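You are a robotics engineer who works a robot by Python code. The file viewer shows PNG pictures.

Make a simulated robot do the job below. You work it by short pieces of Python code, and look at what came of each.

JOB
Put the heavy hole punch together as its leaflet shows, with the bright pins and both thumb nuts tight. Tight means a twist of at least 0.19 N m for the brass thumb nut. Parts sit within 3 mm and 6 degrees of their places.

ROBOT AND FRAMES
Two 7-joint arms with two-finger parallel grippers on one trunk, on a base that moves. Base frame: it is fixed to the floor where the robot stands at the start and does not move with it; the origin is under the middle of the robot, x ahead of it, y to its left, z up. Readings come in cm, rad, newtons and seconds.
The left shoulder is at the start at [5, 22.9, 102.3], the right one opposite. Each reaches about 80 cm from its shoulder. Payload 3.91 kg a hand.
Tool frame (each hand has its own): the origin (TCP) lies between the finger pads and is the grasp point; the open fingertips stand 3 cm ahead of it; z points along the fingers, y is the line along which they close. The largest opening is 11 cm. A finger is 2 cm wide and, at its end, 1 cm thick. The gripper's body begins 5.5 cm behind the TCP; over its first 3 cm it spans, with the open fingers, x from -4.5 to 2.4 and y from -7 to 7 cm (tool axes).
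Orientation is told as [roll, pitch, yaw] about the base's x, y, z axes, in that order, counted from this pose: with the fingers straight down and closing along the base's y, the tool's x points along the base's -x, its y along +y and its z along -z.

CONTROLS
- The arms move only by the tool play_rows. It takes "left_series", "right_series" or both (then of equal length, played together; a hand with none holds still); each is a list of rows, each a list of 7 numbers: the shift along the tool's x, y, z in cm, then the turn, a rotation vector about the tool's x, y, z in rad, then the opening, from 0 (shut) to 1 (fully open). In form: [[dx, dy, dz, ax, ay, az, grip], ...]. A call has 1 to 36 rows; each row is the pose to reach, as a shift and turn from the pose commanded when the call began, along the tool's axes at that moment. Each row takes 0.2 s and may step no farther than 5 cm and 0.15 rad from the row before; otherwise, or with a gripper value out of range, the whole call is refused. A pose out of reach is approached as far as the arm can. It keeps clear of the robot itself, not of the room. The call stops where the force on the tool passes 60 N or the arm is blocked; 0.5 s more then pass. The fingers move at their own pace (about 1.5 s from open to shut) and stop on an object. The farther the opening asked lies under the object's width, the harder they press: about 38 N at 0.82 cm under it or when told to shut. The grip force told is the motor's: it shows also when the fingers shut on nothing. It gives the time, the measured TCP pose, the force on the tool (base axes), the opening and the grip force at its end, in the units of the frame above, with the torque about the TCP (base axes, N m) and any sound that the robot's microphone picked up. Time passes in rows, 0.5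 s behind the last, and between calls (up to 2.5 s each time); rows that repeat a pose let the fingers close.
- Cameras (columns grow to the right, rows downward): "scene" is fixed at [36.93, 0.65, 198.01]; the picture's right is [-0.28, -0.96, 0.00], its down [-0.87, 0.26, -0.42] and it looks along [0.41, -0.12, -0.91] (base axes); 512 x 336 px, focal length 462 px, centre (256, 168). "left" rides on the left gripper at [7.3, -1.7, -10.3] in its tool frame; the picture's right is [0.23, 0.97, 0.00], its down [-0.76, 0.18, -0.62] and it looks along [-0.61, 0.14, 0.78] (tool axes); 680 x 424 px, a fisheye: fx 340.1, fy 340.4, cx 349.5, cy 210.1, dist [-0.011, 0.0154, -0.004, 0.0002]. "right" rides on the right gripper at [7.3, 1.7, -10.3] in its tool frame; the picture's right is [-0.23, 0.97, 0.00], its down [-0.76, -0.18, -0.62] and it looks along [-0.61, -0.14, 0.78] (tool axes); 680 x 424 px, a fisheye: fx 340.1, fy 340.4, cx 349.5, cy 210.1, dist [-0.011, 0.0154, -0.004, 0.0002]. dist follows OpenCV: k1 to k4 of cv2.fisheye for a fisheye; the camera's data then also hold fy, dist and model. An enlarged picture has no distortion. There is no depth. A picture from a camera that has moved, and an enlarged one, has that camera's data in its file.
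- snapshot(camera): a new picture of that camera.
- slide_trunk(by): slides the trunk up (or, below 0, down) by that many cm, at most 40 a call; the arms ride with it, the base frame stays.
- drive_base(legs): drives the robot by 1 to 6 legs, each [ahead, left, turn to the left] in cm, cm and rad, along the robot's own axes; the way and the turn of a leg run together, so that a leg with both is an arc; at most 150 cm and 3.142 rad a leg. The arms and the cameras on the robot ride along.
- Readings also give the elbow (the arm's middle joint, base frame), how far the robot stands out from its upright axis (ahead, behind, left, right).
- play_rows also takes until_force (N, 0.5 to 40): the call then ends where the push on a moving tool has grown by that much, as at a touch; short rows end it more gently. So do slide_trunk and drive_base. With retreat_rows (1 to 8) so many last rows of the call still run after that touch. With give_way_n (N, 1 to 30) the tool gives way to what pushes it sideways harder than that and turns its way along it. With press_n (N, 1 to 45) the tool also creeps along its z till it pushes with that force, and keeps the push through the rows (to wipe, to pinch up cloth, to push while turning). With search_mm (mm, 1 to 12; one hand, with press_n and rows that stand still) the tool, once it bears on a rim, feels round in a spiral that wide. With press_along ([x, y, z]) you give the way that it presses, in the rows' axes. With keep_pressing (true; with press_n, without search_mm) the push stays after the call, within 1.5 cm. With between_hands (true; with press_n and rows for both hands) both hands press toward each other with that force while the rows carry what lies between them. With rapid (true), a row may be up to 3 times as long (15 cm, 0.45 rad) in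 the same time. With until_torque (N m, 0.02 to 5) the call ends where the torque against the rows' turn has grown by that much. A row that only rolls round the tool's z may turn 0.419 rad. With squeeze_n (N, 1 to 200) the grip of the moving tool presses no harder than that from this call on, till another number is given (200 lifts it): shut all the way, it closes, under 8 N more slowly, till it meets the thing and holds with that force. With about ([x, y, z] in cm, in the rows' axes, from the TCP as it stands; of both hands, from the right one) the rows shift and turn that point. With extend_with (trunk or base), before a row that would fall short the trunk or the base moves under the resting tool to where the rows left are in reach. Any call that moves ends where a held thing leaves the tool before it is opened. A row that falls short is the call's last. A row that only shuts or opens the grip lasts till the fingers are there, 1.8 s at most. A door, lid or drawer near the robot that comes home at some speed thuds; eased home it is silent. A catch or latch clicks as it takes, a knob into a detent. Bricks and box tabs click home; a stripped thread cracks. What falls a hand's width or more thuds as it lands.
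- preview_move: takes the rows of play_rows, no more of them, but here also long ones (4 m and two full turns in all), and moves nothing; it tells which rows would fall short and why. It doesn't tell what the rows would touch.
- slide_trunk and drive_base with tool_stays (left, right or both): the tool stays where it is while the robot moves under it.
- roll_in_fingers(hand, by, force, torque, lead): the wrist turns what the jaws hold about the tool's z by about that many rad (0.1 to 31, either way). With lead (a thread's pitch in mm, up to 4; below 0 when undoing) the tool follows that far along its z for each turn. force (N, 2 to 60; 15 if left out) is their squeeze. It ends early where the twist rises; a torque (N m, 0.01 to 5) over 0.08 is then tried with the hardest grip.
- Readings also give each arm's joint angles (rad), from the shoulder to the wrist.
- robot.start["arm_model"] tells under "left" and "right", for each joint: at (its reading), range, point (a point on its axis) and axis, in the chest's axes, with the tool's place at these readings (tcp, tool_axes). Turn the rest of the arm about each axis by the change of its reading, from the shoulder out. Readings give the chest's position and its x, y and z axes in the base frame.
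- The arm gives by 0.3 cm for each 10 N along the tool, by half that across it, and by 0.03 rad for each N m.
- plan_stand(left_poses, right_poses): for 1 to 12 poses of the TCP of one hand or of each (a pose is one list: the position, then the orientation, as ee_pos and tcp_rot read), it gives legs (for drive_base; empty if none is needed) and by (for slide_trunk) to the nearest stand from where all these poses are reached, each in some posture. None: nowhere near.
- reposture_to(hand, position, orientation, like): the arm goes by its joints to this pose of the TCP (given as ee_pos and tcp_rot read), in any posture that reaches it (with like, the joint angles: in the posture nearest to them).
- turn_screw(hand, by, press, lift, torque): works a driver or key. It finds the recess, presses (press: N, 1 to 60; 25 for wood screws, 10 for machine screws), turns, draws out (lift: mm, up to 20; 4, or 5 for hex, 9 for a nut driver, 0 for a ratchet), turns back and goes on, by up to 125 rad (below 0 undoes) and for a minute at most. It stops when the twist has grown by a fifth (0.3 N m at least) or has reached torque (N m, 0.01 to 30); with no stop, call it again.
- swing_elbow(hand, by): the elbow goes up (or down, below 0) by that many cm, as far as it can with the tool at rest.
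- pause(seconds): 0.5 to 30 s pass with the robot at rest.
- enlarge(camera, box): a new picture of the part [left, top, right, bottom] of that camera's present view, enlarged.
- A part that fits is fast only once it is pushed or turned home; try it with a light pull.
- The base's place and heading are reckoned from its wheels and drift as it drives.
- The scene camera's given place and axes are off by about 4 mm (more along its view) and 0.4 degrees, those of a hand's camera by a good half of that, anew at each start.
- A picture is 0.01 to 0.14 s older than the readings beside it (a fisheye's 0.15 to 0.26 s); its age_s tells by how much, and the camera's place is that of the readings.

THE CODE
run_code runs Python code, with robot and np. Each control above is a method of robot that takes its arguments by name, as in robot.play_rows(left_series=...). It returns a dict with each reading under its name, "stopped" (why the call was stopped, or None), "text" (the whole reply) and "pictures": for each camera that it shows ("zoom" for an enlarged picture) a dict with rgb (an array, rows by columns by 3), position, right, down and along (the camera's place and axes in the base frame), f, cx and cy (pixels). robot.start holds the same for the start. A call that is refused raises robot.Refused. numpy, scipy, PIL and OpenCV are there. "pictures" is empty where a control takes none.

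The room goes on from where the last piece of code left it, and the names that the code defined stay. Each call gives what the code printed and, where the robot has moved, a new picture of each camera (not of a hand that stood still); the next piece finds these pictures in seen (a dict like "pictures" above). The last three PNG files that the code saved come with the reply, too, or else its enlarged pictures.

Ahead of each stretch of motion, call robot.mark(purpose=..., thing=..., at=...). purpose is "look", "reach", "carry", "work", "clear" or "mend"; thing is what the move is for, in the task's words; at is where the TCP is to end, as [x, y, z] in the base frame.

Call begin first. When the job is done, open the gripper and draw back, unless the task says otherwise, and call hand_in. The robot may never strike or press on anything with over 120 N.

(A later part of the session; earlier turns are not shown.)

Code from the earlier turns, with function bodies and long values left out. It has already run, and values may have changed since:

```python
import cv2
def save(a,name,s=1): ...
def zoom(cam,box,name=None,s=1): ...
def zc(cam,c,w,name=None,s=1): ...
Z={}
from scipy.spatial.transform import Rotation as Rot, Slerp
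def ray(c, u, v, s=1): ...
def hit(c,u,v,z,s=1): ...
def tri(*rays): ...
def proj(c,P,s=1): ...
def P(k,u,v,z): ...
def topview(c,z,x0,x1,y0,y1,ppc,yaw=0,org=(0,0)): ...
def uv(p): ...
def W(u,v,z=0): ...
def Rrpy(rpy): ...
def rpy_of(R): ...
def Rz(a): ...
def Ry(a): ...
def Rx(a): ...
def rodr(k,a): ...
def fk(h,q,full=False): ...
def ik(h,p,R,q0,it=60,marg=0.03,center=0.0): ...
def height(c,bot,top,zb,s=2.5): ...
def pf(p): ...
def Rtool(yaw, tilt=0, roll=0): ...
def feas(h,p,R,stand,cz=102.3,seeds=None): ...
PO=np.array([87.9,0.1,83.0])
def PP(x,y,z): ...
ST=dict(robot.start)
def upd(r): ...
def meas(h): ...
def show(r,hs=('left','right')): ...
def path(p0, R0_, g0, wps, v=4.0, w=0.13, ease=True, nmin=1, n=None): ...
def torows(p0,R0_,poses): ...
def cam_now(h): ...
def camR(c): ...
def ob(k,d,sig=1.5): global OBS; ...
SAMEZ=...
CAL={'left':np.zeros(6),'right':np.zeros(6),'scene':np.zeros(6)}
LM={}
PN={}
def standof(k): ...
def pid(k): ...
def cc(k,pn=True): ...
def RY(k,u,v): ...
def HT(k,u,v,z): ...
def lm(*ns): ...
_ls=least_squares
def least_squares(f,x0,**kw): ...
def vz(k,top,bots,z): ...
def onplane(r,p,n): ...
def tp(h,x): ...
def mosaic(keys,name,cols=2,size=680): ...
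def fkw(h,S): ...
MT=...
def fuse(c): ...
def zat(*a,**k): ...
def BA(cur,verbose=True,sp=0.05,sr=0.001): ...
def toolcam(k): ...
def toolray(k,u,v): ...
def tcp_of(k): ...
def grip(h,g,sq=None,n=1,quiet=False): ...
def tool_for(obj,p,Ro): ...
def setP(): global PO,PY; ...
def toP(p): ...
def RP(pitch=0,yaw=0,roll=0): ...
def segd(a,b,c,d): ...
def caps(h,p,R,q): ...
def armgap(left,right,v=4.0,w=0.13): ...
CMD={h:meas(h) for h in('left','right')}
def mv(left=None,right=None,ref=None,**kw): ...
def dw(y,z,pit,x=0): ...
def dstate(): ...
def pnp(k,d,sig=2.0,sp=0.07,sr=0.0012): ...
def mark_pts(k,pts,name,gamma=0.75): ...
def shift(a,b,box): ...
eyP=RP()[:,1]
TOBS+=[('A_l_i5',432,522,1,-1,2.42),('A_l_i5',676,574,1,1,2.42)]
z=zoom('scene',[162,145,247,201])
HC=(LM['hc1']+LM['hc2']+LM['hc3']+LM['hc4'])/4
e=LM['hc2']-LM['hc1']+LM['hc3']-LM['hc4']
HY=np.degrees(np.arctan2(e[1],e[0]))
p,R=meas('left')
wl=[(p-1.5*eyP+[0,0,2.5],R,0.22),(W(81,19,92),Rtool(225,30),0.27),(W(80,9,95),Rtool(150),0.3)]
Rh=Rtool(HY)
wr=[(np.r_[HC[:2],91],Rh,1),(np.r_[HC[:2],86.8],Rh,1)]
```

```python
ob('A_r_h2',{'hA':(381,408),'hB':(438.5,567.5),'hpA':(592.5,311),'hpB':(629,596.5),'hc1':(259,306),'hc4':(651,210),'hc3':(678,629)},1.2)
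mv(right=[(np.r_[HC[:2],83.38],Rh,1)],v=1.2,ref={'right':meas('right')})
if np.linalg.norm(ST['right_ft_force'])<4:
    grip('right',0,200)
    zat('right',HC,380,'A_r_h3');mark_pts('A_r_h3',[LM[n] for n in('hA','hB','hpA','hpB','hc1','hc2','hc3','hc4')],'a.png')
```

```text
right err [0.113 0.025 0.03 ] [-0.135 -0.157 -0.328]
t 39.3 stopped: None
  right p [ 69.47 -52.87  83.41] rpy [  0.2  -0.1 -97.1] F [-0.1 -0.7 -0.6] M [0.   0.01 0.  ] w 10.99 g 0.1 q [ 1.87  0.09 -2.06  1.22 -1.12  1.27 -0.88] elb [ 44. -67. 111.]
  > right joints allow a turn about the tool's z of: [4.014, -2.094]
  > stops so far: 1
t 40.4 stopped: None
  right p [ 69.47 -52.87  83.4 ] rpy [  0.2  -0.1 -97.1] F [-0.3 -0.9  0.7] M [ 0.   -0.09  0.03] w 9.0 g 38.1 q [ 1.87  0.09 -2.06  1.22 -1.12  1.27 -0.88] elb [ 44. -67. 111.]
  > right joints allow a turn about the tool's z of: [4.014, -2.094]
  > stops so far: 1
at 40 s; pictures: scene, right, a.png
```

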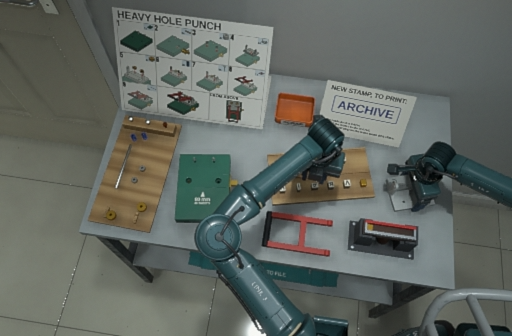

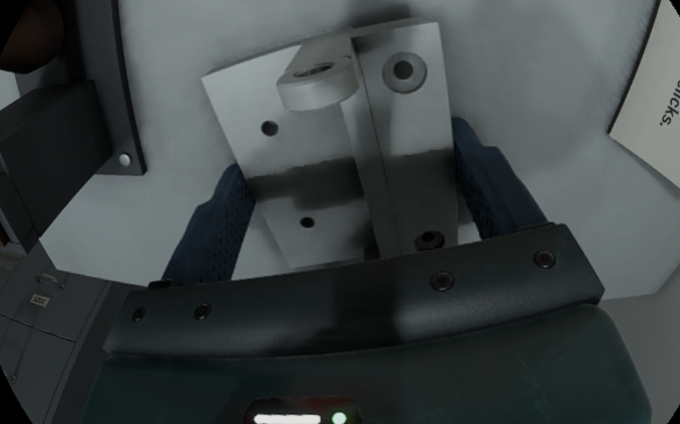

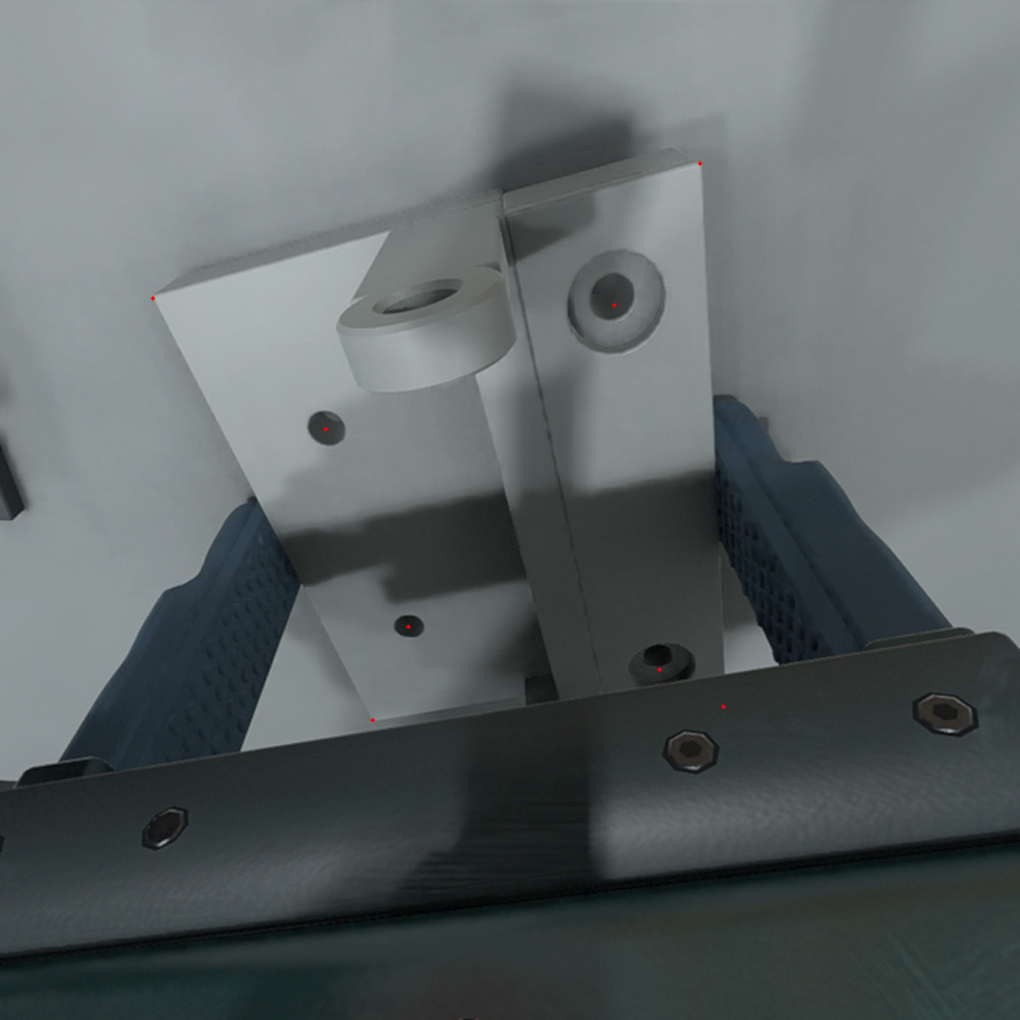

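```python
BA('A',verbose=False)
p,R=meas('right')
wr=[(p+[0,0,4],R,0),(W(84.5,-22,94),Rtool(-115),0),(W(83,-32,97),Rtool(-200),0),(W(82,-41,97),Rtool(-286.7),0)]
armgap(None,wr)
if 'every row' in mv(right=wr,pre=True):
    robot.mark(purpose="carry",thing="punch head",at=PP(3.1,0,3.2).tolist())
    mv(right=wr,v=2.5,w=0.135)
    print(uv(ST['robot x, y, heading']),ST['robot x, y, heading'],ST['chest axes'],ST['stands out'])
```

```text
gap [10.  9. 11. 13. 15. 17. 18. 20. 21. 22. 22. 22. 23. 23. 24. 25. 25. 26. 27. 28. 30. 31. 32. 34. 35. 36. 36.] q {'left': array([ 2.06,  0.87, -1.87,  1.65, -1.26,  1.63,  0.64]), 'right': array([ 2.49,  0.52, -2.54,  1.57, -0.77,  1.29,  1.98])}
27 rows: right hand would fall short: row 25, 26, 27 (row 25: joint 6, 7 at its end (1 is at the shoulder); short by 0.2 cm and 1.134 rad; another posture of the arm reaches the last pose; with extend_with the robot looks for a place from which the rows are in reach)
at 40 s; pictures: scene
```

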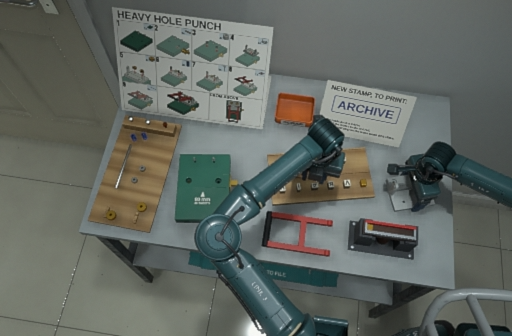

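```python
def torows(p0,R0_,poses):
    out=[];prev=np.zeros(3)
    for p,R,g in poses:
        r=Rot.from_matrix(R0_.T@R).as_rotvec();n=np.linalg.norm(r)
        if n>1:
            r2=r*(1-2*np.pi/n)
            if np.linalg.norm(r2-prev)<np.linalg.norm(r-prev): r=r2
        prev=r;out.append([float(x) for x in np.r_[R0_.T@(p-p0),r,np.clip(g,0,1)]])
    return out
if 'every row' in mv(right=wr,pre=True):
    robot.mark(purpose="carry",thing="punch head",at=PP(3.1,0,3.2).tolist())
    mv(right=wr,v=2.5,w=0.135)
    print(uv(ST['robot x, y, heading']),ST['robot x, y, heading'],ST['chest axes'],ST['stands out'])
```

```text
27 rows: every row is in reach
right err [ 0.131 -0.128  0.09 ] [0.088 0.093 0.039]
t 46.8 stopped: None
  right p [ 56.87 -72.14  97.09] rpy [ 0.1 -0.1 73.3] F [ 0.5 -0.2 -4.7] M [-0.03  0.   -0.01] w 9.0 g 37.7 q [ 2.29  0.68 -2.19  1.57 -1.03  1.47  2.12] elb [ 27. -78. 118.]
  > right joints allow a turn about the tool's z of: [1.047, -5.236]
  > stops so far: 1
[ 32.99  -18.062] [22.16, -30.39, -0.427] [[0.9117, -0.4108, -0.0003], [0.4108, 0.9117, 0.0002], [0.0002, -0.0003, 1.0]] [57.9, 29.5, 52.3, 48.6]
at 47 s; pictures: scene, right
```

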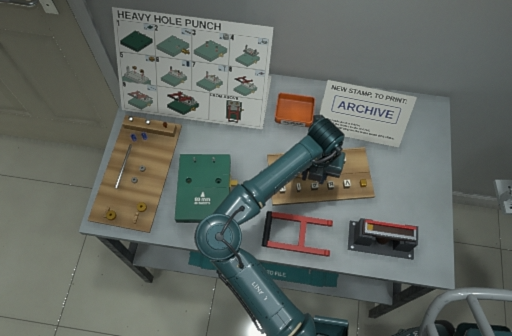

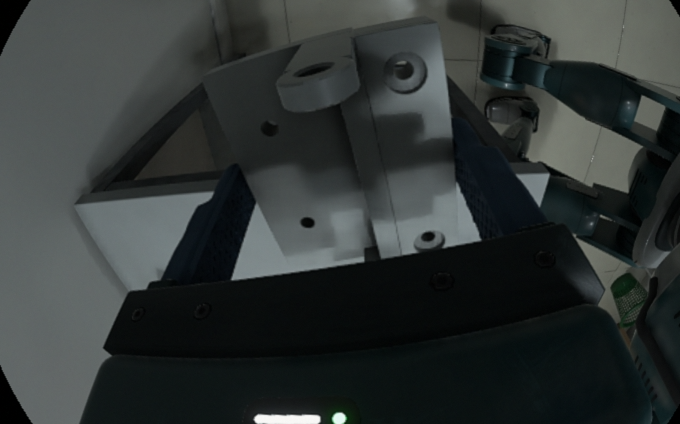

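```python
D=(W(32.0,39)-W(33.0,-18.1))[:2];h0=np.radians(-24.3);th=-0.016
al=Rz(-h0-th/2)[:2,:2]@D;print(al)
r=upd(robot.drive_base(legs=[[float(al[0]),float(al[1]),th]]));show(r);print(uv(r['robot x, y, heading']),r['robot x, y, heading'])
CMD={h:meas(h) for h in CMD}
```

```text
[-0.56  57.106]
t 52.3 stopped: None
  left p [99.35 23.26 95.04] rpy [  0.1  -0.1 148.2] F [-0.1 -0.3 -0.6] M [ 0.04 -0.01 -0.02] w 3.19 g 0.1 q [ 2.05  0.87 -1.87  1.65 -1.26  1.62  0.64] elb [ 86.  51. 112.]
  right p [ 78.47 -22.24  96.88] rpy [ 0.1 -0.2 71.7] F [ 0.3 -0.9 -4.5] M [ 0.01 -0.03 -0.03] w 9.0 g 37.5 q [ 2.29  0.68 -2.19  1.57 -1.03  1.47  2.12] elb [ 49. -27. 118.]
  > stops so far: 1
[31.91  37.617] [44.89, 20.45, -0.45]
at 52 s; pictures: scene, right, left
```

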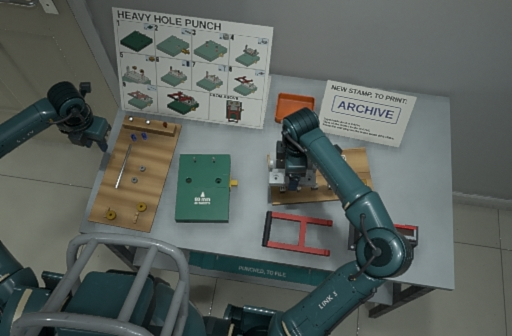

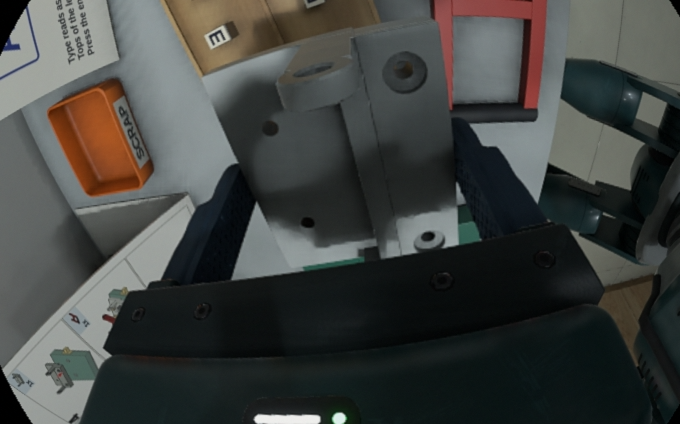

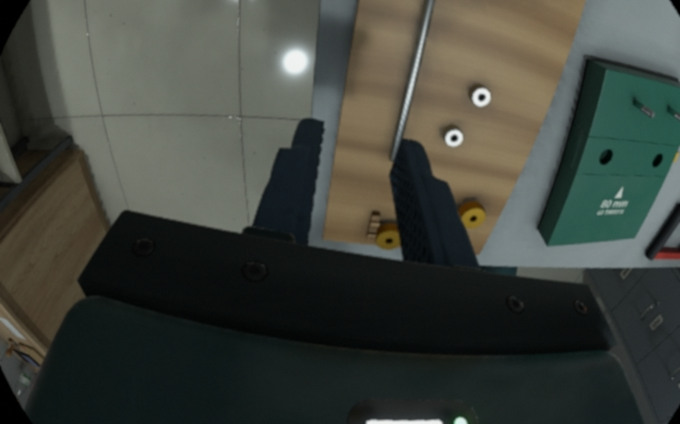

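```python
zat('left',[91,17,82],200,'B_l1a','a.png');zat('left',[88,2,83],190,'B_l1b','b.png')
z=zoom('left',[330,0,630,20],'c.png',1.5);Z['B_l1c']=dict(z,s=1.5,cam='left',tcp=meas('left'));fuse(Z['B_l1c']);print(z['f'],z['cx'],z['cy'],z['rgb'].shape)
```

```text
487.1 32.1 735.0 (680, 680, 3)
at 52 s; pictures: a.png, b.png, c.png
```

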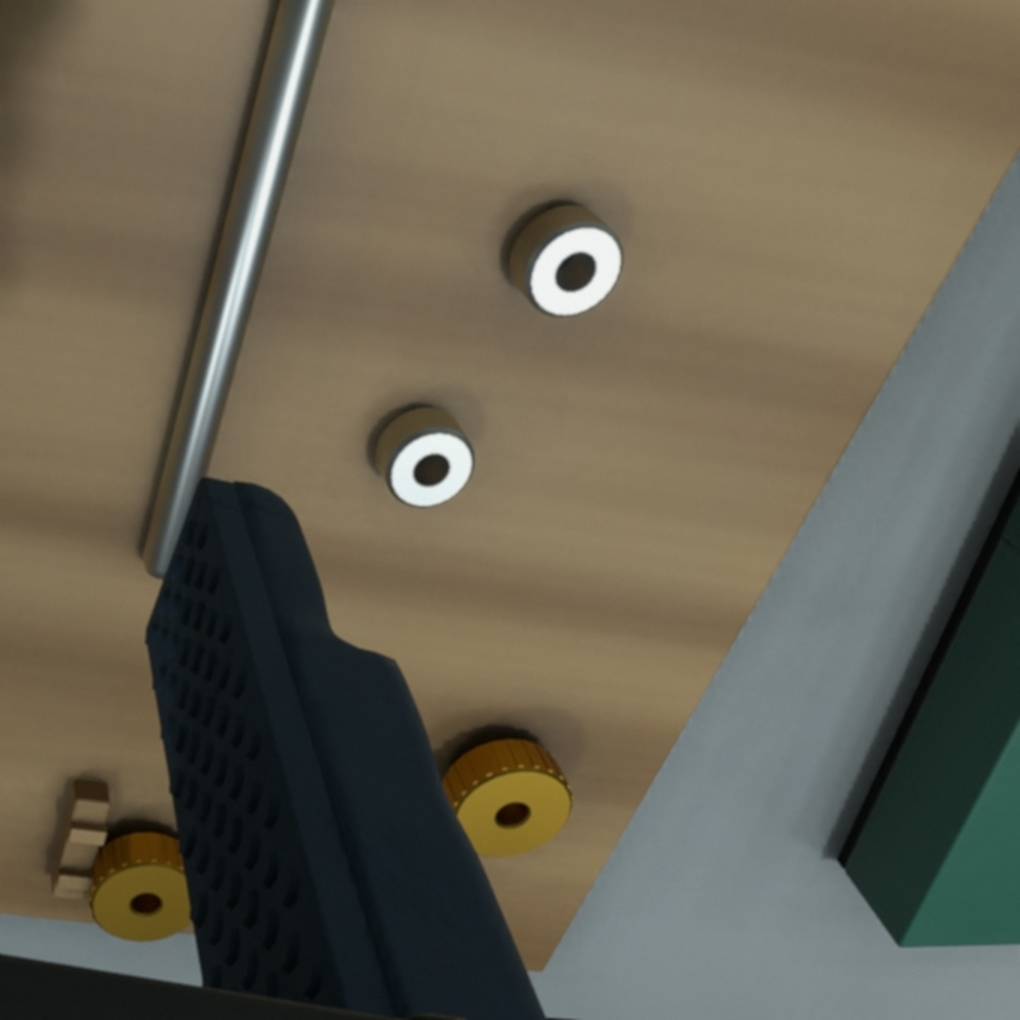

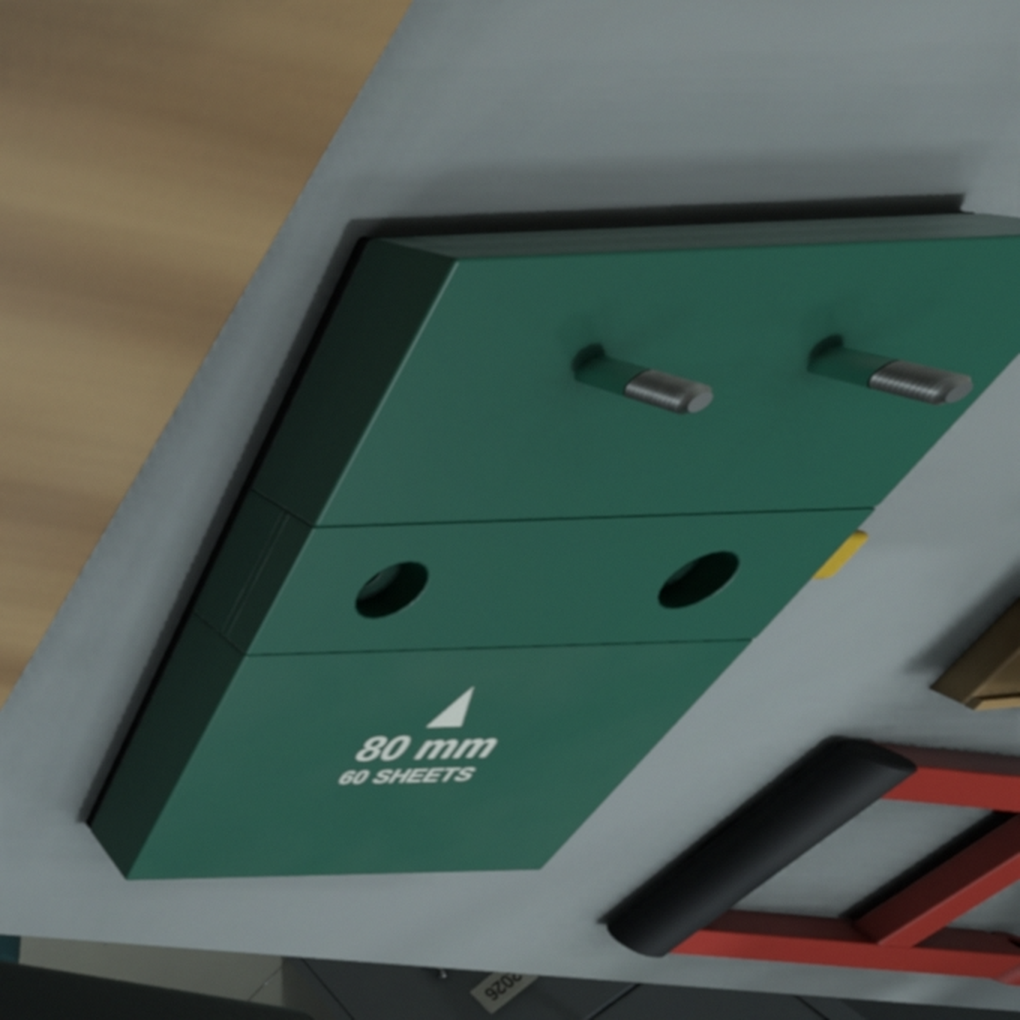

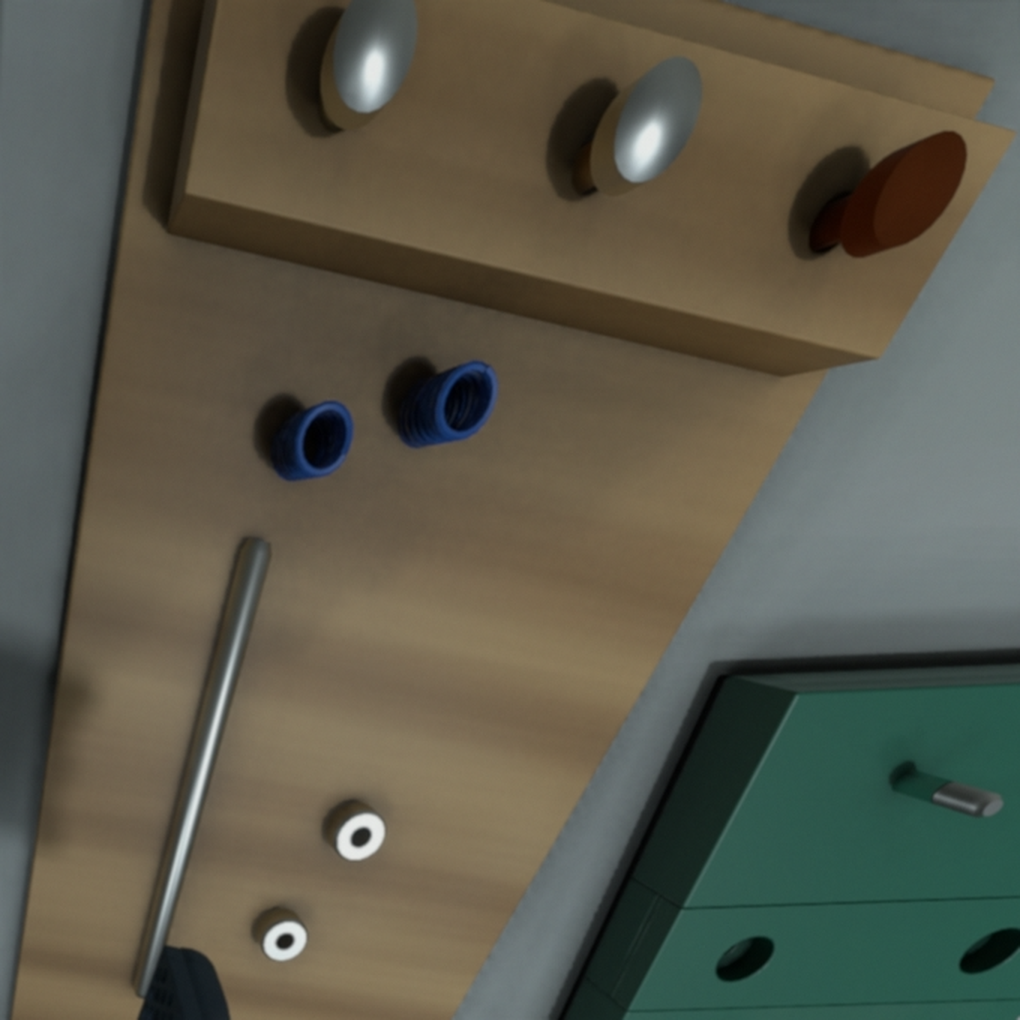

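```python
ob('B_l1a',{'die1':(576,272),'die2':(431,470),'nut2':(513,815),'nut1':(146,903),'bFL':(902,946)})
ob('B_l1b',{'holeL':(391,590),'holeR':(698,580),'bBL':(457,260),'bFL':(128,880),'bFR':(541,868),'stL':(699,400),'stR':(958,388),'tri':(474,686),'triL':(426,728),'triR':(462,726),'sB':(875,508),'sF':(752,639),'sBl':(314,527),'sFl':(245,655)})
ob('baseB',{'sBl':(249,433),'sFl':(232,629)},2);ob('A_l_base',{'sBl':(609,683),'sFl':(694,551)})
ob('B_l1c',{'spr1':(324,440),'spr2':(466,402),'pin2':(657,123,4),'pinR':(918,192,3),'pin1':(374,52,5),'rk1':(186,193),'rk2':(880,358),'rk1b':(168,233),'rk2b':(781,376),'rodA':(256,541,4)},2)
ob('tray1',{'spr1':(420,386),'spr2':(581,366),'pin2':(643,168,4),'pinR':(901,211,3),'pin1':(386,121,4),'rk1':(261,210),'rk2':(1024,346),'rk1b':(291,274),'rk2b':(1044,408),'rodA':(389,518,5)},2)
ob('tray3',{'nut1':(463,446),'nut2':(922,322)},2)
SAMEZ+=[['nut1','nut2'],['spr1','spr2'],['rk1','rk2'],['rk1b','rk2b'],['pin1','pin2']]
TOBS+=[('B_l1a',200,477,1,1,3.19),('B_l1a',145,632,-1,1,3.19)]
BA('B');setP();lm('die1','die2','nut1','nut2','spr1','spr2','pin1','pin2','rk1','rk1b','rodA','stL','stR')
print('die dia',np.linalg.norm(HT('tray2',668,345,LM['die1'][2])-HT('tray2',757,350,LM['die1'][2])),'pocket',np.linalg.norm(HT('A_l_i5',540,207,PO[2])-HT('A_l_i5',704,228,PO[2])),'depth',vz('A_l_i5',(622,218),[(601,268)],PO[2]))
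```

```text
left [-0.319  0.205  0.508] [-0.127 -0.215  0.016] sd [0.02 0.04 0.07] [0.08 0.06 0.06]
right [ 0.155 -0.08  -0.098] [-0.129  0.118  0.123] sd [0.04 0.05 0.06] [0.1  0.11 0.09]
scene [-0.122  0.028  0.24 ] [-0.477  0.342 -0.298] sd [0.22 0.25 0.15] [0.11 0.12 0.2 ]
stands {'B': array([0., 0., 0.]), '0': array([1.094, 0.581, 0.002]), 'A': array([0.866, 1.037, 0.001])} pad [0.977 0.083 2.94 ] cost 104.0 dof 244 2
PO [86.541 -0.79  83.043] PY -16.747428679298267
  die1 [95.489 14.557 81.86 ] ± [0.071 0.062 0.095]
  die2 [92.651 17.298 81.859] ± [0.073 0.062 0.094]
  nut1 [84.198 24.897 82.334] ± [0.085 0.068 0.097]
  nut2 [84.214 16.783 82.338] ± [0.084 0.069 0.097]
  spr1 [105.423  15.095  83.123] ± [0.07  0.065 0.109]
  spr2 [105.036  12.109  83.122] ± [0.071 0.067 0.109]
  pin1 [110.003  14.441  85.153] ± [0.088 0.081 0.139]
  pin2 [107.713   9.974  85.153] ± [0.084 0.084 0.138]
  rk1 [109.85   17.297  83.396] ± [0.069 0.064 0.106]
  rk1b [109.882  17.339  80.862] ± [0.072 0.066 0.113]
  rodA [103.939  16.407  81.208] ± [0.101 0.089 0.217]
  stL [92.674  0.061 85.468] ± [0.081 0.079 0.088]
  stR [91.207 -4.915 85.466] ± [0.085 0.087 0.088]
die dia 1.6456067967707533 pocket 1.7074848033962386 depth [-0.94]
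at 52 s; pictures: none, as the robot has not moved
```

```python
from scipy.ndimage import map_coordinates, gaussian_filter
def circfit(c,C,radii,Rf=np.eye(3),rng=0.4,ang=(0,360),name=None,half=None,ret=False):
    # fit concentric circles of known radii lying in the plane through C with axes Rf[:,0], Rf[:,1]
    half=half or max(radii)+rng+0.25;ppc=200/half;g=(np.arange(400)+.5)/ppc-half;Y,X=np.meshgrid(-g,-g)
    Pw=C+X.reshape(-1,1)*Rf[:,0]+Y.reshape(-1,1)*Rf[:,1];m=(proj(c,Pw).reshape(400,400,2)-.5).astype(np.float32)
    im=cv2.remap(c['rgb'],m[...,0],m[...,1],cv2.INTER_CUBIC);L=gaussian_filter(np.sqrt(im.astype(float)+4),(2,2,0))
    gx=-np.gradient(L,axis=0);gy=-np.gradient(L,axis=1);a=np.radians(np.linspace(*ang,90,endpoint=False));ca,sa=np.cos(a),np.sin(a)
    def sc(cx,cy,rs):
        t=0
        for r in rs:
            x=cx[:,None]+r*ca;y=cy[:,None]+r*sa;ij=[(half-x)*ppc-.5,(half-y)*ppc-.5]
            e=sum((map_coordinates(gx[...,k],ij,order=1)*ca+map_coordinates(gy[...,k],ij,order=1)*sa)**2 for k in range(3));t=t+(e**0.3).mean(1)
        return t
    b=np.zeros(2);rs=list(radii)
    for rg,n in((rng,41),(0.04,17),(0.012,13)):
        u=np.linspace(-rg,rg,n);U,V=[q.ravel() for q in np.meshgrid(u,u)];s=sc(b[0]+U,b[1]+V,rs);i=s.argmax();b=b+[U[i],V[i]]
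        rs=[max(r0+np.linspace(-.04,.04,17),key=lambda r:sc(b[:1],b[1:],[r])[0]) for r0 in radii]
    im=np.clip(255*(im/255.)**0.7,0,255).astype(np.uint8)
    for r in rs:
        for t in a[::3]: cv2.circle(im,(int(((half-b[1]-r*np.sin(t))*ppc-.5)*8),int(((half-b[0]-r*np.cos(t))*ppc-.5)*8)),8,(255,0,0),-1,cv2.LINE_AA,3)
    cv2.drawMarker(im,(200,200),(0,255,255),cv2.MARKER_CROSS,10);cv2.putText(im,'%s %.2f %.2f r=%s'%(name or '',*b,np.round(rs,2)),(4,14),0,0.45,(255,255,0),1,cv2.LINE_AA);TILES.append(im)
    return C+b[0]*Rf[:,0]+b[1]*Rf[:,1]
TILES=[]
def tiles(name='t.png',cols=3):
    if not TILES: return
    cols=min(cols,len(TILES))
    while len(TILES)%cols: TILES.append(TILES[0]*0)
    save(np.vstack([np.hstack(TILES[i:i+cols]) for i in range(0,len(TILES),cols)]),name);TILES.clear()
TIP=2.94;Rl=Rtool(150)
G=LM['die1']+[0,0,TIP-0.45]
robot.mark(purpose="reach",thing="first die",at=G.tolist())
mv(left=[(G+[0.3,0.7,3.5],Rl,0.28),(G+[0,0,0.8],Rl,0.28)],v=2.8)
zat('left',LM['die1'],110,'B_l2');print(circfit(cc('B_l2'),LM['die1'],[0.31,0.74],name='die1'))
zat('left',LM['die2'],110,'B_l2b');print(circfit(cc('B_l2b'),LM['die2'],[0.31,0.74],name='die2'));tiles()
```

```text
left err [-0.119  0.083  0.   ] [-0.128  0.008  0.   ]
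t 54.2 stopped: None
  left p [95.37 14.64 85.15] rpy [  0.1   0.1 150. ] F [-0.5  0.1 -0.6] M [ 0.   -0.03  0.01] w 3.19 g 0.1 q [ 1.88  0.66 -1.93  1.7  -1.35  1.38  0.9 ] elb [ 89.  44. 109.]
  > left joints allow a turn about the tool's z of: [3.84, -2.094]
  > stops so far: 1
[95.512 14.662 81.86 ]
[92.655 17.391 81.859]
at 54 s; pictures: scene, left, t.png
```

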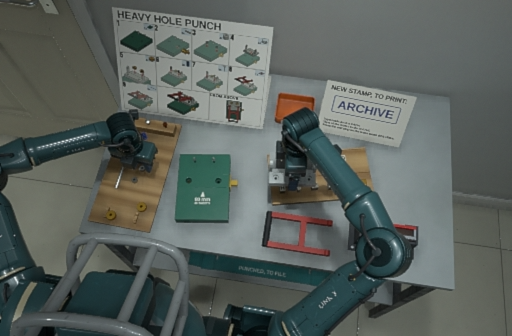

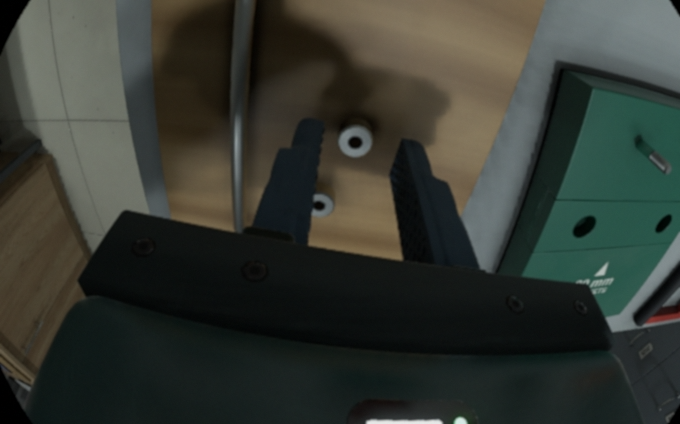

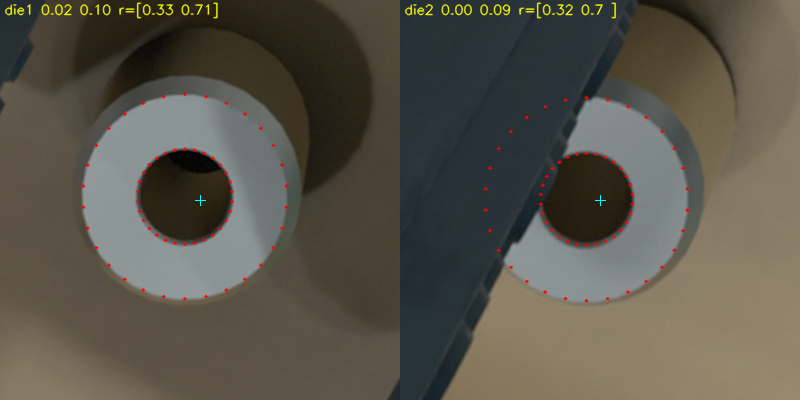

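```python
NK=[0]
def look(h,Pw,radii,name=None,w=None,add=False,**kw):
    NK[0]+=1;k='B_%d'%NK[0];d=np.linalg.norm(tp(h,MT[h][0])-Pw)
    zat(h,Pw,w or max(70,340*(2*max(radii)+2.6)/d),k);p=circfit(cc(k),np.array(Pw,float),radii,name=name,**kw)
    if add: ob(k,{name:tuple(proj(cc(k),p,Z[k]['s'])[0])},Z[k]['f']*Z[k]['s']*0.0008)
    return p,k
def obc(h,name,radii,**kw): return look(h,LM[name],radii,name,add=True,**kw)
obc('left','die1',[.33,.71]);obc('left','die2',[.33,.71]);obc('left','holeL',[.85]);_,k=obc('left','holeR',[.85]);TILES.clear()
BA('B');setP();lm('die1','die2')
G=LM['die1']+[0,0,TIP-0.48]
mv(left=[(G,Rl,0.28)],v=0.6,ref={'left':tcp_of(k)})
grip('left',0,20)
p,R=meas('left');d1,k=look('left',np.r_[(p+2.5*R[:,2])[:2],LM['die1'][2]],[.33,.71],'held');p,R=tcp_of(k);dT=R.T@(d1-p);print('die top in tool',dT)
tiles()
```

```text
left [-0.316  0.208  0.505] [-0.126 -0.227  0.012] sd [0.02 0.04 0.06] [0.08 0.06 0.06]
right [ 0.154 -0.075 -0.105] [-0.13   0.121  0.129] sd [0.04 0.05 0.06] [0.1  0.11 0.09]
scene [-0.193  0.041  0.335] [-0.484  0.378 -0.32 ] sd [0.21 0.25 0.13] [0.11 0.12 0.2 ]
stands {'B': array([0., 0., 0.]), '0': array([0.981, 0.493, 0.002]), 'A': array([0.79 , 0.921, 0.   ])} pad [0.977 0.083 2.935] cost 107.1 dof 252 2
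PO [86.598 -0.71  83.088] PY -16.72075267410638
  die1 [95.527 14.616 81.915] ± [0.053 0.042 0.085]
  die2 [92.686 17.343 81.915] ± [0.056 0.043 0.085]
left err [ 0.173  0.114 -0.115] [-0.128  0.008  0.   ]
t 55.0 stopped: None
  left p [95.7  14.73 84.26] rpy [  0.1   0.1 150. ] F [0.6 0.3 0.4] M [0.01 0.02 0.03] w 3.19 g 0.2 q [ 1.86  0.66 -1.93  1.69 -1.36  1.37  0.9 ] elb [ 89.  44. 109.]
  > left joints allow a turn about the tool's z of: [3.84, -2.094]
  > stops so far: 1
t 56.2 stopped: None
  left p [95.67 14.69 84.21] rpy [  0.   -0.1 150. ] F [ 0.8 -0.2 -0.1] M [-0.02  0.   -0.01] w 1.49 g 18.1 q [ 1.86  0.66 -1.93  1.69 -1.36  1.37  0.9 ] elb [ 89.  44. 109.]
  > left joints allow a turn about the tool's z of: [3.84, -2.094]
  > stops so far: 1
die top in tool [-0.061 -0.017  2.336]
at 56 s; pictures: scene, left, t.png
```

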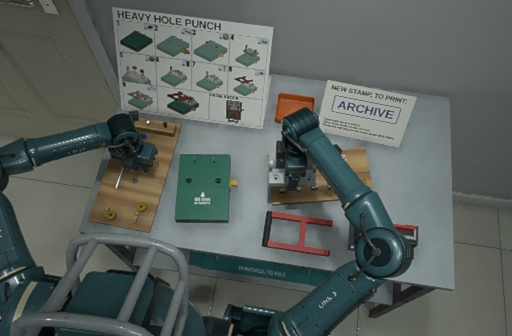

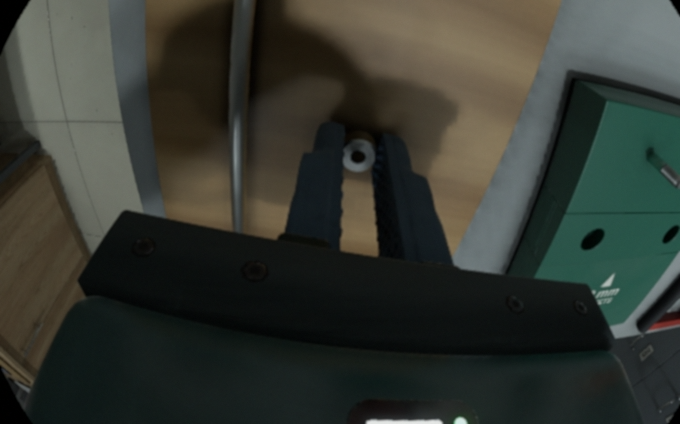

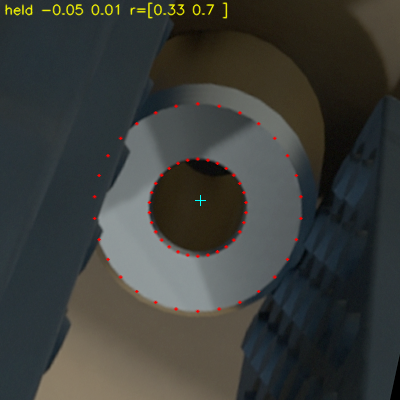

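```python
def locate(h,items,sp=0.1,sr=0.0012,keep=False):
    # fit the camera pose of this rest to known circles; returns TCP pose
    D=[]
    for n,rad in items:
        X=LM[n] if isinstance(n,str) else np.array(n);p,k=look(h,X,rad,n if isinstance(n,str) else '');c=cc(k);d=camR(c).T@(p-c['position']);D.append((X,d/np.linalg.norm(d)))
    Rc=camR(Z[k])
    def res(x):
        e=CAL[h]+x;o=[]
        for X,d in D:
            Q=((X-Z[k]['position'])@Rc-e[:3])@Rot.from_rotvec(e[3:]).as_matrix();o.append((Q/np.linalg.norm(Q)-d)/0.0006)
        return np.r_[np.ravel(o),x/([sp]*3+[sr]*3)]
    s=_ls(res,np.zeros(6));PN[pid(k)]=s.x;p,R=tcp_of(k);print('locate: tcp-meas',p-meas(h)[0],'cost %.1f'%(2*s.cost))
    if not keep: del TILES[-len(items):]
    return p,R
p,R=locate('left',[('holeL',[.85]),('holeR',[.85]),('stL',[.2])],keep=True)
d1,k=look('left',np.r_[(p+2.5*R[:,2])[:2],LM['die1'][2]],[.33,.71],'held');dT=R.T@(d1-p);print('die top in tool',dT,d1-LM['die1'])
tgt=LM['holeR']+[0,0,1.0]-Rl@dT
robot.mark(purpose="carry",thing="first die",at=(tgt-[0,0,0.3]).tolist())
mv(left=[(p+[0,0,2.0],Rl,0),(PP(2.0,11,5.2),Rl,0),(tgt+[0.2,0.6,1.6],Rl,0),(tgt+[0,0,0.35],Rl,0)],v=2.6,ref={'left':(p,R)})
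p,R=locate('left',[('holeL',[.85]),('stL',[.2]),('stR',[.2])],keep=True)
d1,k=look('left',p+R@dT,[.33,.71],'held');print('die bottom - pocket',d1+R[:,2]-LM['holeR']);tiles(cols=4)
```

```text
locate: tcp-meas [-0.181 -0.079  0.107] cost 76.0
die top in tool [-0.097 -0.008  2.402] [-0.112  0.048  0.   ]
left err [ 0.333  0.097 -0.   ] [0.029 0.05  0.   ]
t 59.3 stopped: None
  left p [85.86 -4.5  86.84] rpy [  0.   -0.1 150. ] F [-0.5  0.6  0.5] M [ 0.01  0.03 -0.03] w 1.48 g 18.0 q [ 1.83  0.06 -1.82  1.31 -1.26  1.42  1.13] elb [ 86.  25. 110.]
  > left joints allow a turn about the tool's z of: [4.014, -1.92]
  > stops so far: 1
locate: tcp-meas [-0.065 -0.125  0.142] cost 41.6
die bottom - pocket [ 0.262 -0.018  0.492]
at 59 s; pictures: scene, left, t.png
```

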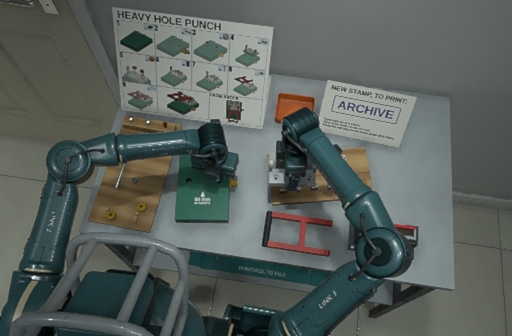

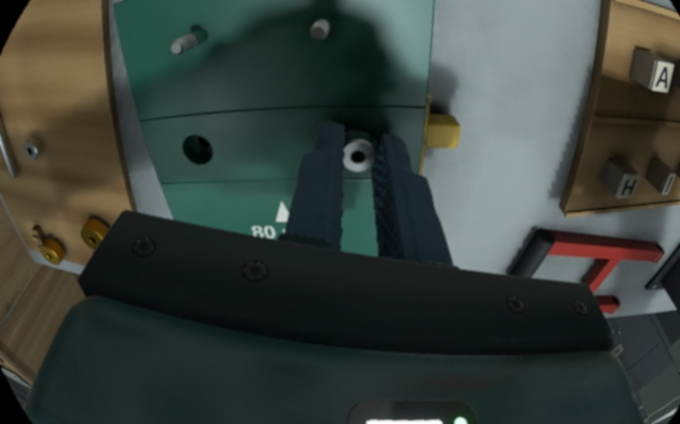

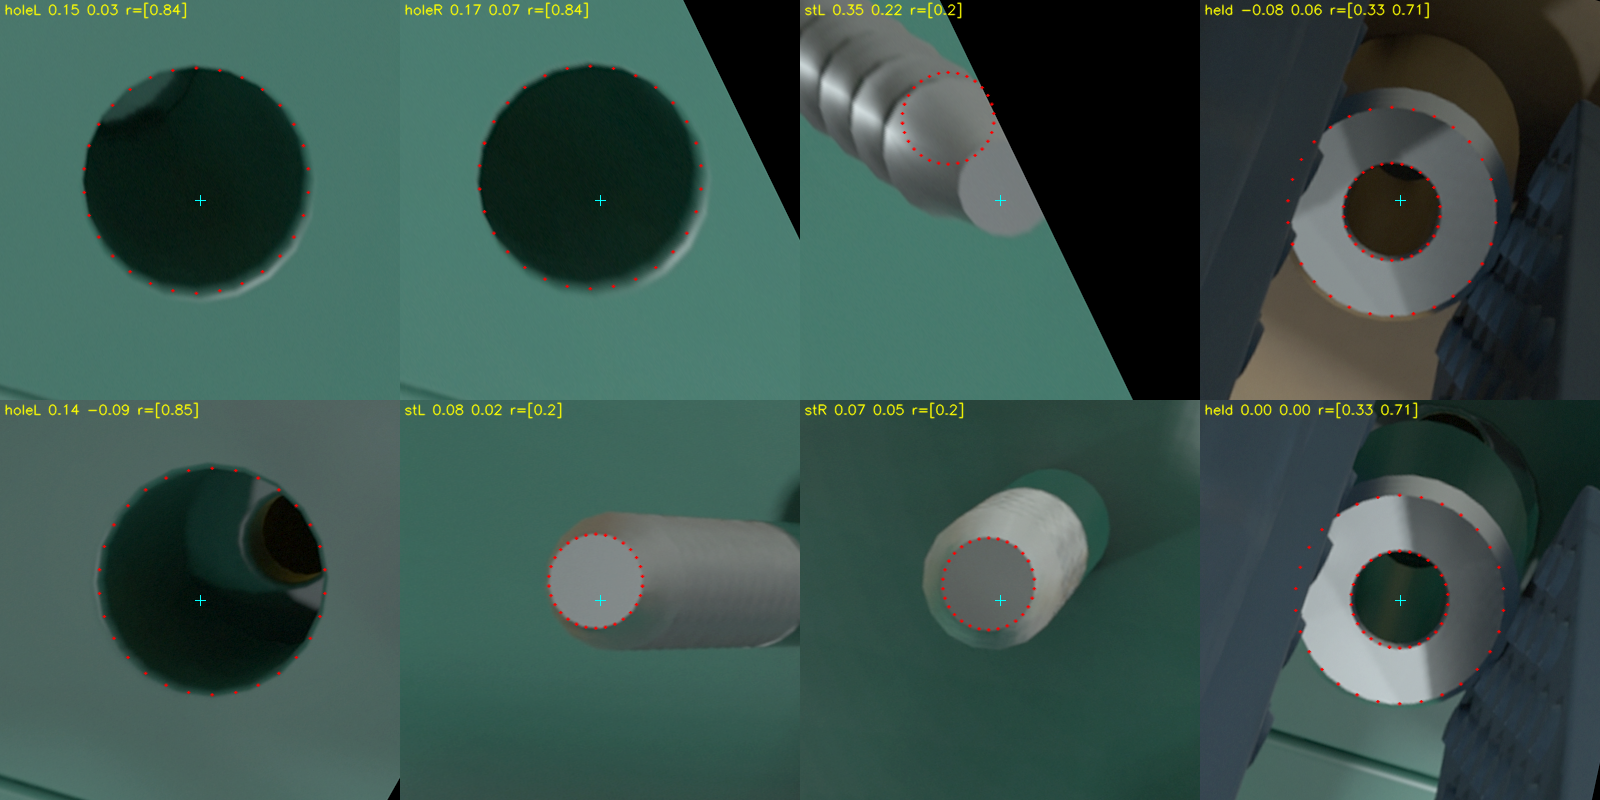

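```python
def addobs(k,n,rad,**kw):
    p=circfit(cc(k),LM[n],rad,name=n,**kw);ob(k,{n:tuple(proj(cc(k),p,Z[k]['s'])[0])},Z[k]['f']*Z[k]['s']*0.001);TILES.pop()
n0=NK[0]
addobs('B_%d'%(n0-7),'holeL',[.85]);addobs('B_%d'%(n0-6),'holeR',[.85])
addobs('B_%d'%(n0-3),'holeL',[.85]);addobs('B_%d'%(n0-2),'stL',[.2]);addobs('B_%d'%(n0-1),'stR',[.2])
BA('B');setP();print([toP(LM[n]) for n in('stL','stR')])
kg='B_%d'%(n0-4);p,R=tcp_of(kg);d1=circfit(cc(kg),np.r_[(p+2.4*R[:,2])[:2],LM['die1'][2]],[.33,.71]);dT=R.T@(d1-p);print(dT);TILES.clear()
k='B_%d'%n0;p,R=tcp_of(k);print(p-meas('left')[0],'bottom-pocket',p+R@dT+R[:,2]-LM['holeR'])
q,k=look('left',LM['holeR'],[.85],'rim',ang=(-65,15),rng=0.15);print(q-LM['holeR']);tiles()
```

```text
left [-0.307  0.208  0.491] [-0.151 -0.253 -0.015] sd [0.02 0.04 0.06] [0.08 0.06 0.05]
right [ 0.158 -0.074 -0.115] [-0.144  0.11   0.124] sd [0.04 0.05 0.06] [0.1  0.11 0.09]
scene [-0.26   0.042  0.348] [-0.475  0.414 -0.342] sd [0.21 0.25 0.11] [0.11 0.11 0.2 ]
stands {'B': array([0., 0., 0.]), '0': array([0.957, 0.465, 0.002]), 'A': array([ 0.748,  0.923, -0.   ])} pad [0.978 0.084 2.926] cost 120.7 dof 262 2
PO [86.646 -0.707 83.059] PY -16.694767501439337
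[array([5.613, 2.604, 2.455]), array([ 5.62 , -2.584,  2.451])]
[-0.086 -0.008  2.374]
[-0.033 -0.082  0.083] bottom-pocket [0.256 0.005 0.489]
[-0.055  0.091  0.   ]
at 59 s; pictures: t.png
```

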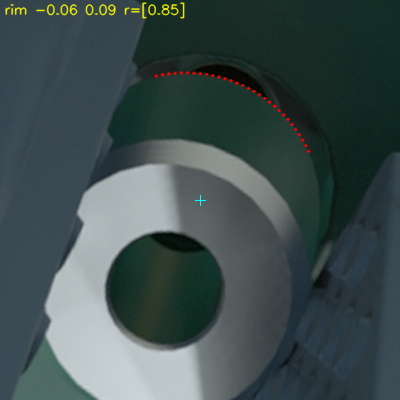

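```python
tgt=LM['holeR']+[0,0,1.0]-Rl@dT
mv(left=[(tgt+[0,0,0.2],Rl,0),(tgt-[0,0,0.36],Rl,0)],v=0.16,ease=False,until_force=3,ref={'left':(p,R)})
p,R=locate('left',[('holeL',[.85]),('stL',[.2]),('stR',[.2])])
d1,k=look('left',p+R@dT,[.33,.71],'held');print('die bottom - pocket',d1+R[:,2]-LM['holeR']);tiles()
```

```text
left err [-0.116  0.105 -0.225] [0.029 0.05  0.   ]
t 60.8 stopped: None
  left p [85.45 -4.48 85.85] rpy [  0.   -0.1 150. ] F [0.2 1.5 3.8] M [-0.01  0.01  0.02] w 1.48 g 17.9 q [ 1.82  0.06 -1.83  1.32 -1.27  1.4   1.14] elb [ 86.  26. 109.]
  > left joints allow a turn about the tool's z of: [4.189, -1.92]
  > stops so far: 1
locate: tcp-meas [ 0.134 -0.083  0.177] cost 7.9
die bottom - pocket [ 0.011  0.029 -0.407]
at 61 s; pictures: scene, left, t.png
```

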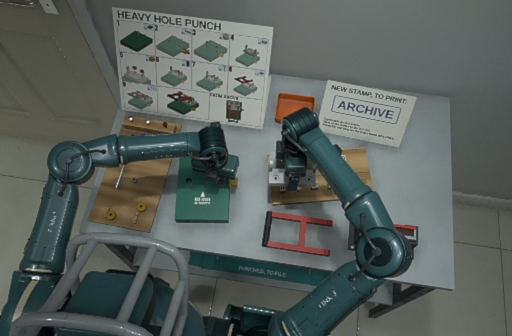

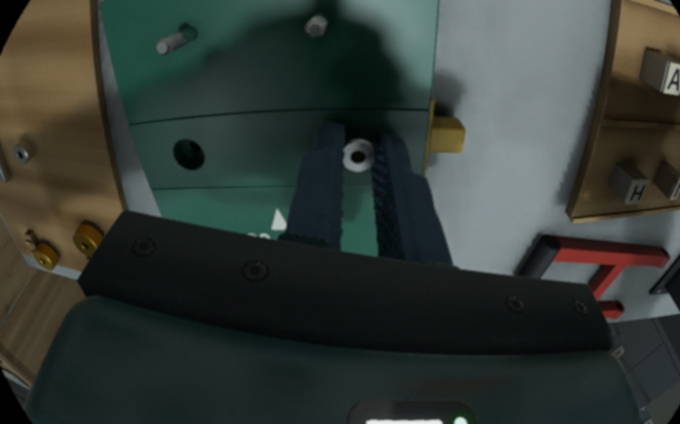

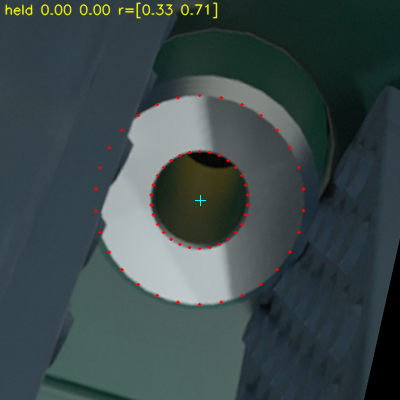

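```python
robot.mark(purpose="clear",thing="first die",at=(p+[0,0,2]).tolist())
grip('left',0.28)
q,k=look('left',LM['holeR'],[.33,.71],'seated');print(q-LM['holeR']);tiles()
```

```text
t 61.8 stopped: None
  left p [85.46 -4.53 85.85] rpy [  0.   -0.1 150. ] F [ 0.9 -0.6  0.2] M [ 0.01 -0.01 -0.02] w 3.09 g 0.0 q [ 1.82  0.05 -1.83  1.32 -1.27  1.4   1.14] elb [ 86.  26. 109.]
  > left joints allow a turn about the tool's z of: [4.189, -1.92]
  > stops so far: 1
[-0.062 -0.017  0.   ]
at 62 s; pictures: scene, left, t.png
```

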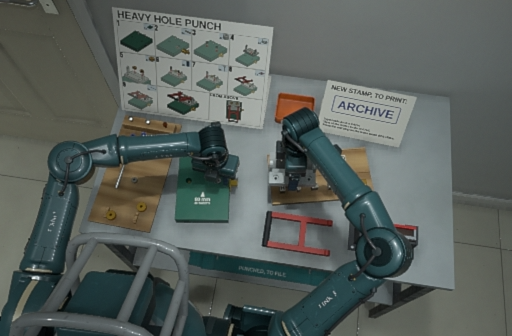

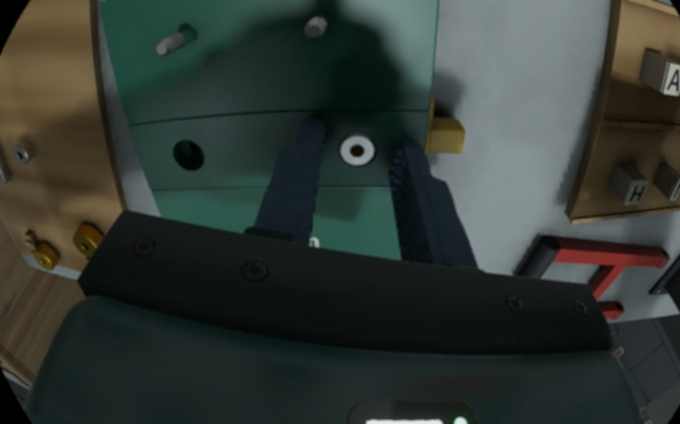

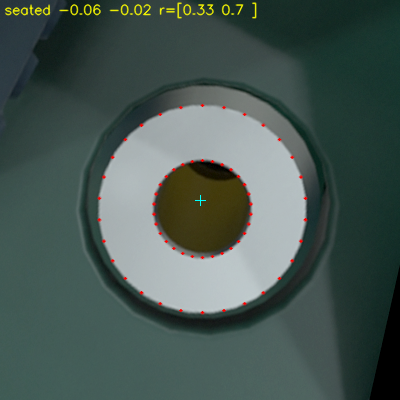

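```python
G=LM['die2']+[0,0,TIP-0.48]
robot.mark(purpose="reach",thing="second die",at=G.tolist())
mv(left=[(p+[0,0.2,1.6],Rl,0.28),(PP(0.6,10,5.0),Rl,0.28),(G+[-0.2,-0.5,2.6],Rl,0.28),(G+[0,0,0.8],Rl,0.28)],v=3.0,ref={'left':(p,R)})
p,R=locate('left',[('die2',[.33,.71]),('holeL',[.85]),('nut2',[.33,1.27])],keep=True)
mv(left=[(G,Rl,0.28)],v=0.6,ref={'left':(p,R)},quiet=True)
grip('left',0,20)
p,R=locate('left',[('holeL',[.85]),('holeR',[.33,.71]),('nut2',[.33,1.27])],keep=True)
d1,k=look('left',np.r_[(p+2.5*R[:,2])[:2],LM['die2'][2]],[.33,.71],'held');dT=R.T@(d1-p);print('die top in tool',dT,d1-LM['die2']);tiles(cols=4)
```

```text
left err [-0.107  0.051 -0.135] [ 0.029  0.05  -0.057]
t 64.6 stopped: None
  left p [92.61 17.4  85.02] rpy [  0.   -0.1 149.9] F [-0.4  0.1  1.3] M [ 0.02 -0.03  0.03] w 3.09 g 0.0 q [ 1.89  0.76 -1.92  1.87 -1.39  1.39  0.97] elb [ 89.  47. 109.]
  > left joints allow a turn about the tool's z of: [4.014, -2.094]
  > stops so far: 1
locate: tcp-meas [0.148 0.03  0.441] cost 705.1
t 66.7 stopped: None
  left p [92.5  17.3  83.91] rpy [  0.2   0.5 150.4] F [0.  0.  1.1] M [-0.01  0.01 -0.01] w 1.5 g 18.1 q [ 1.87  0.76 -1.93  1.87 -1.41  1.36  0.99] elb [ 89.  47. 109.]
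  > left joints allow a turn about the tool's z of: [4.014, -2.094]
  > stops so far: 1
locate: tcp-meas [0.213 0.018 0.003] cost 249.4
die top in tool [ 0.098 -0.018  2.018] [ 0.105 -0.073  0.   ]
at 67 s; pictures: scene, left, t.png
```

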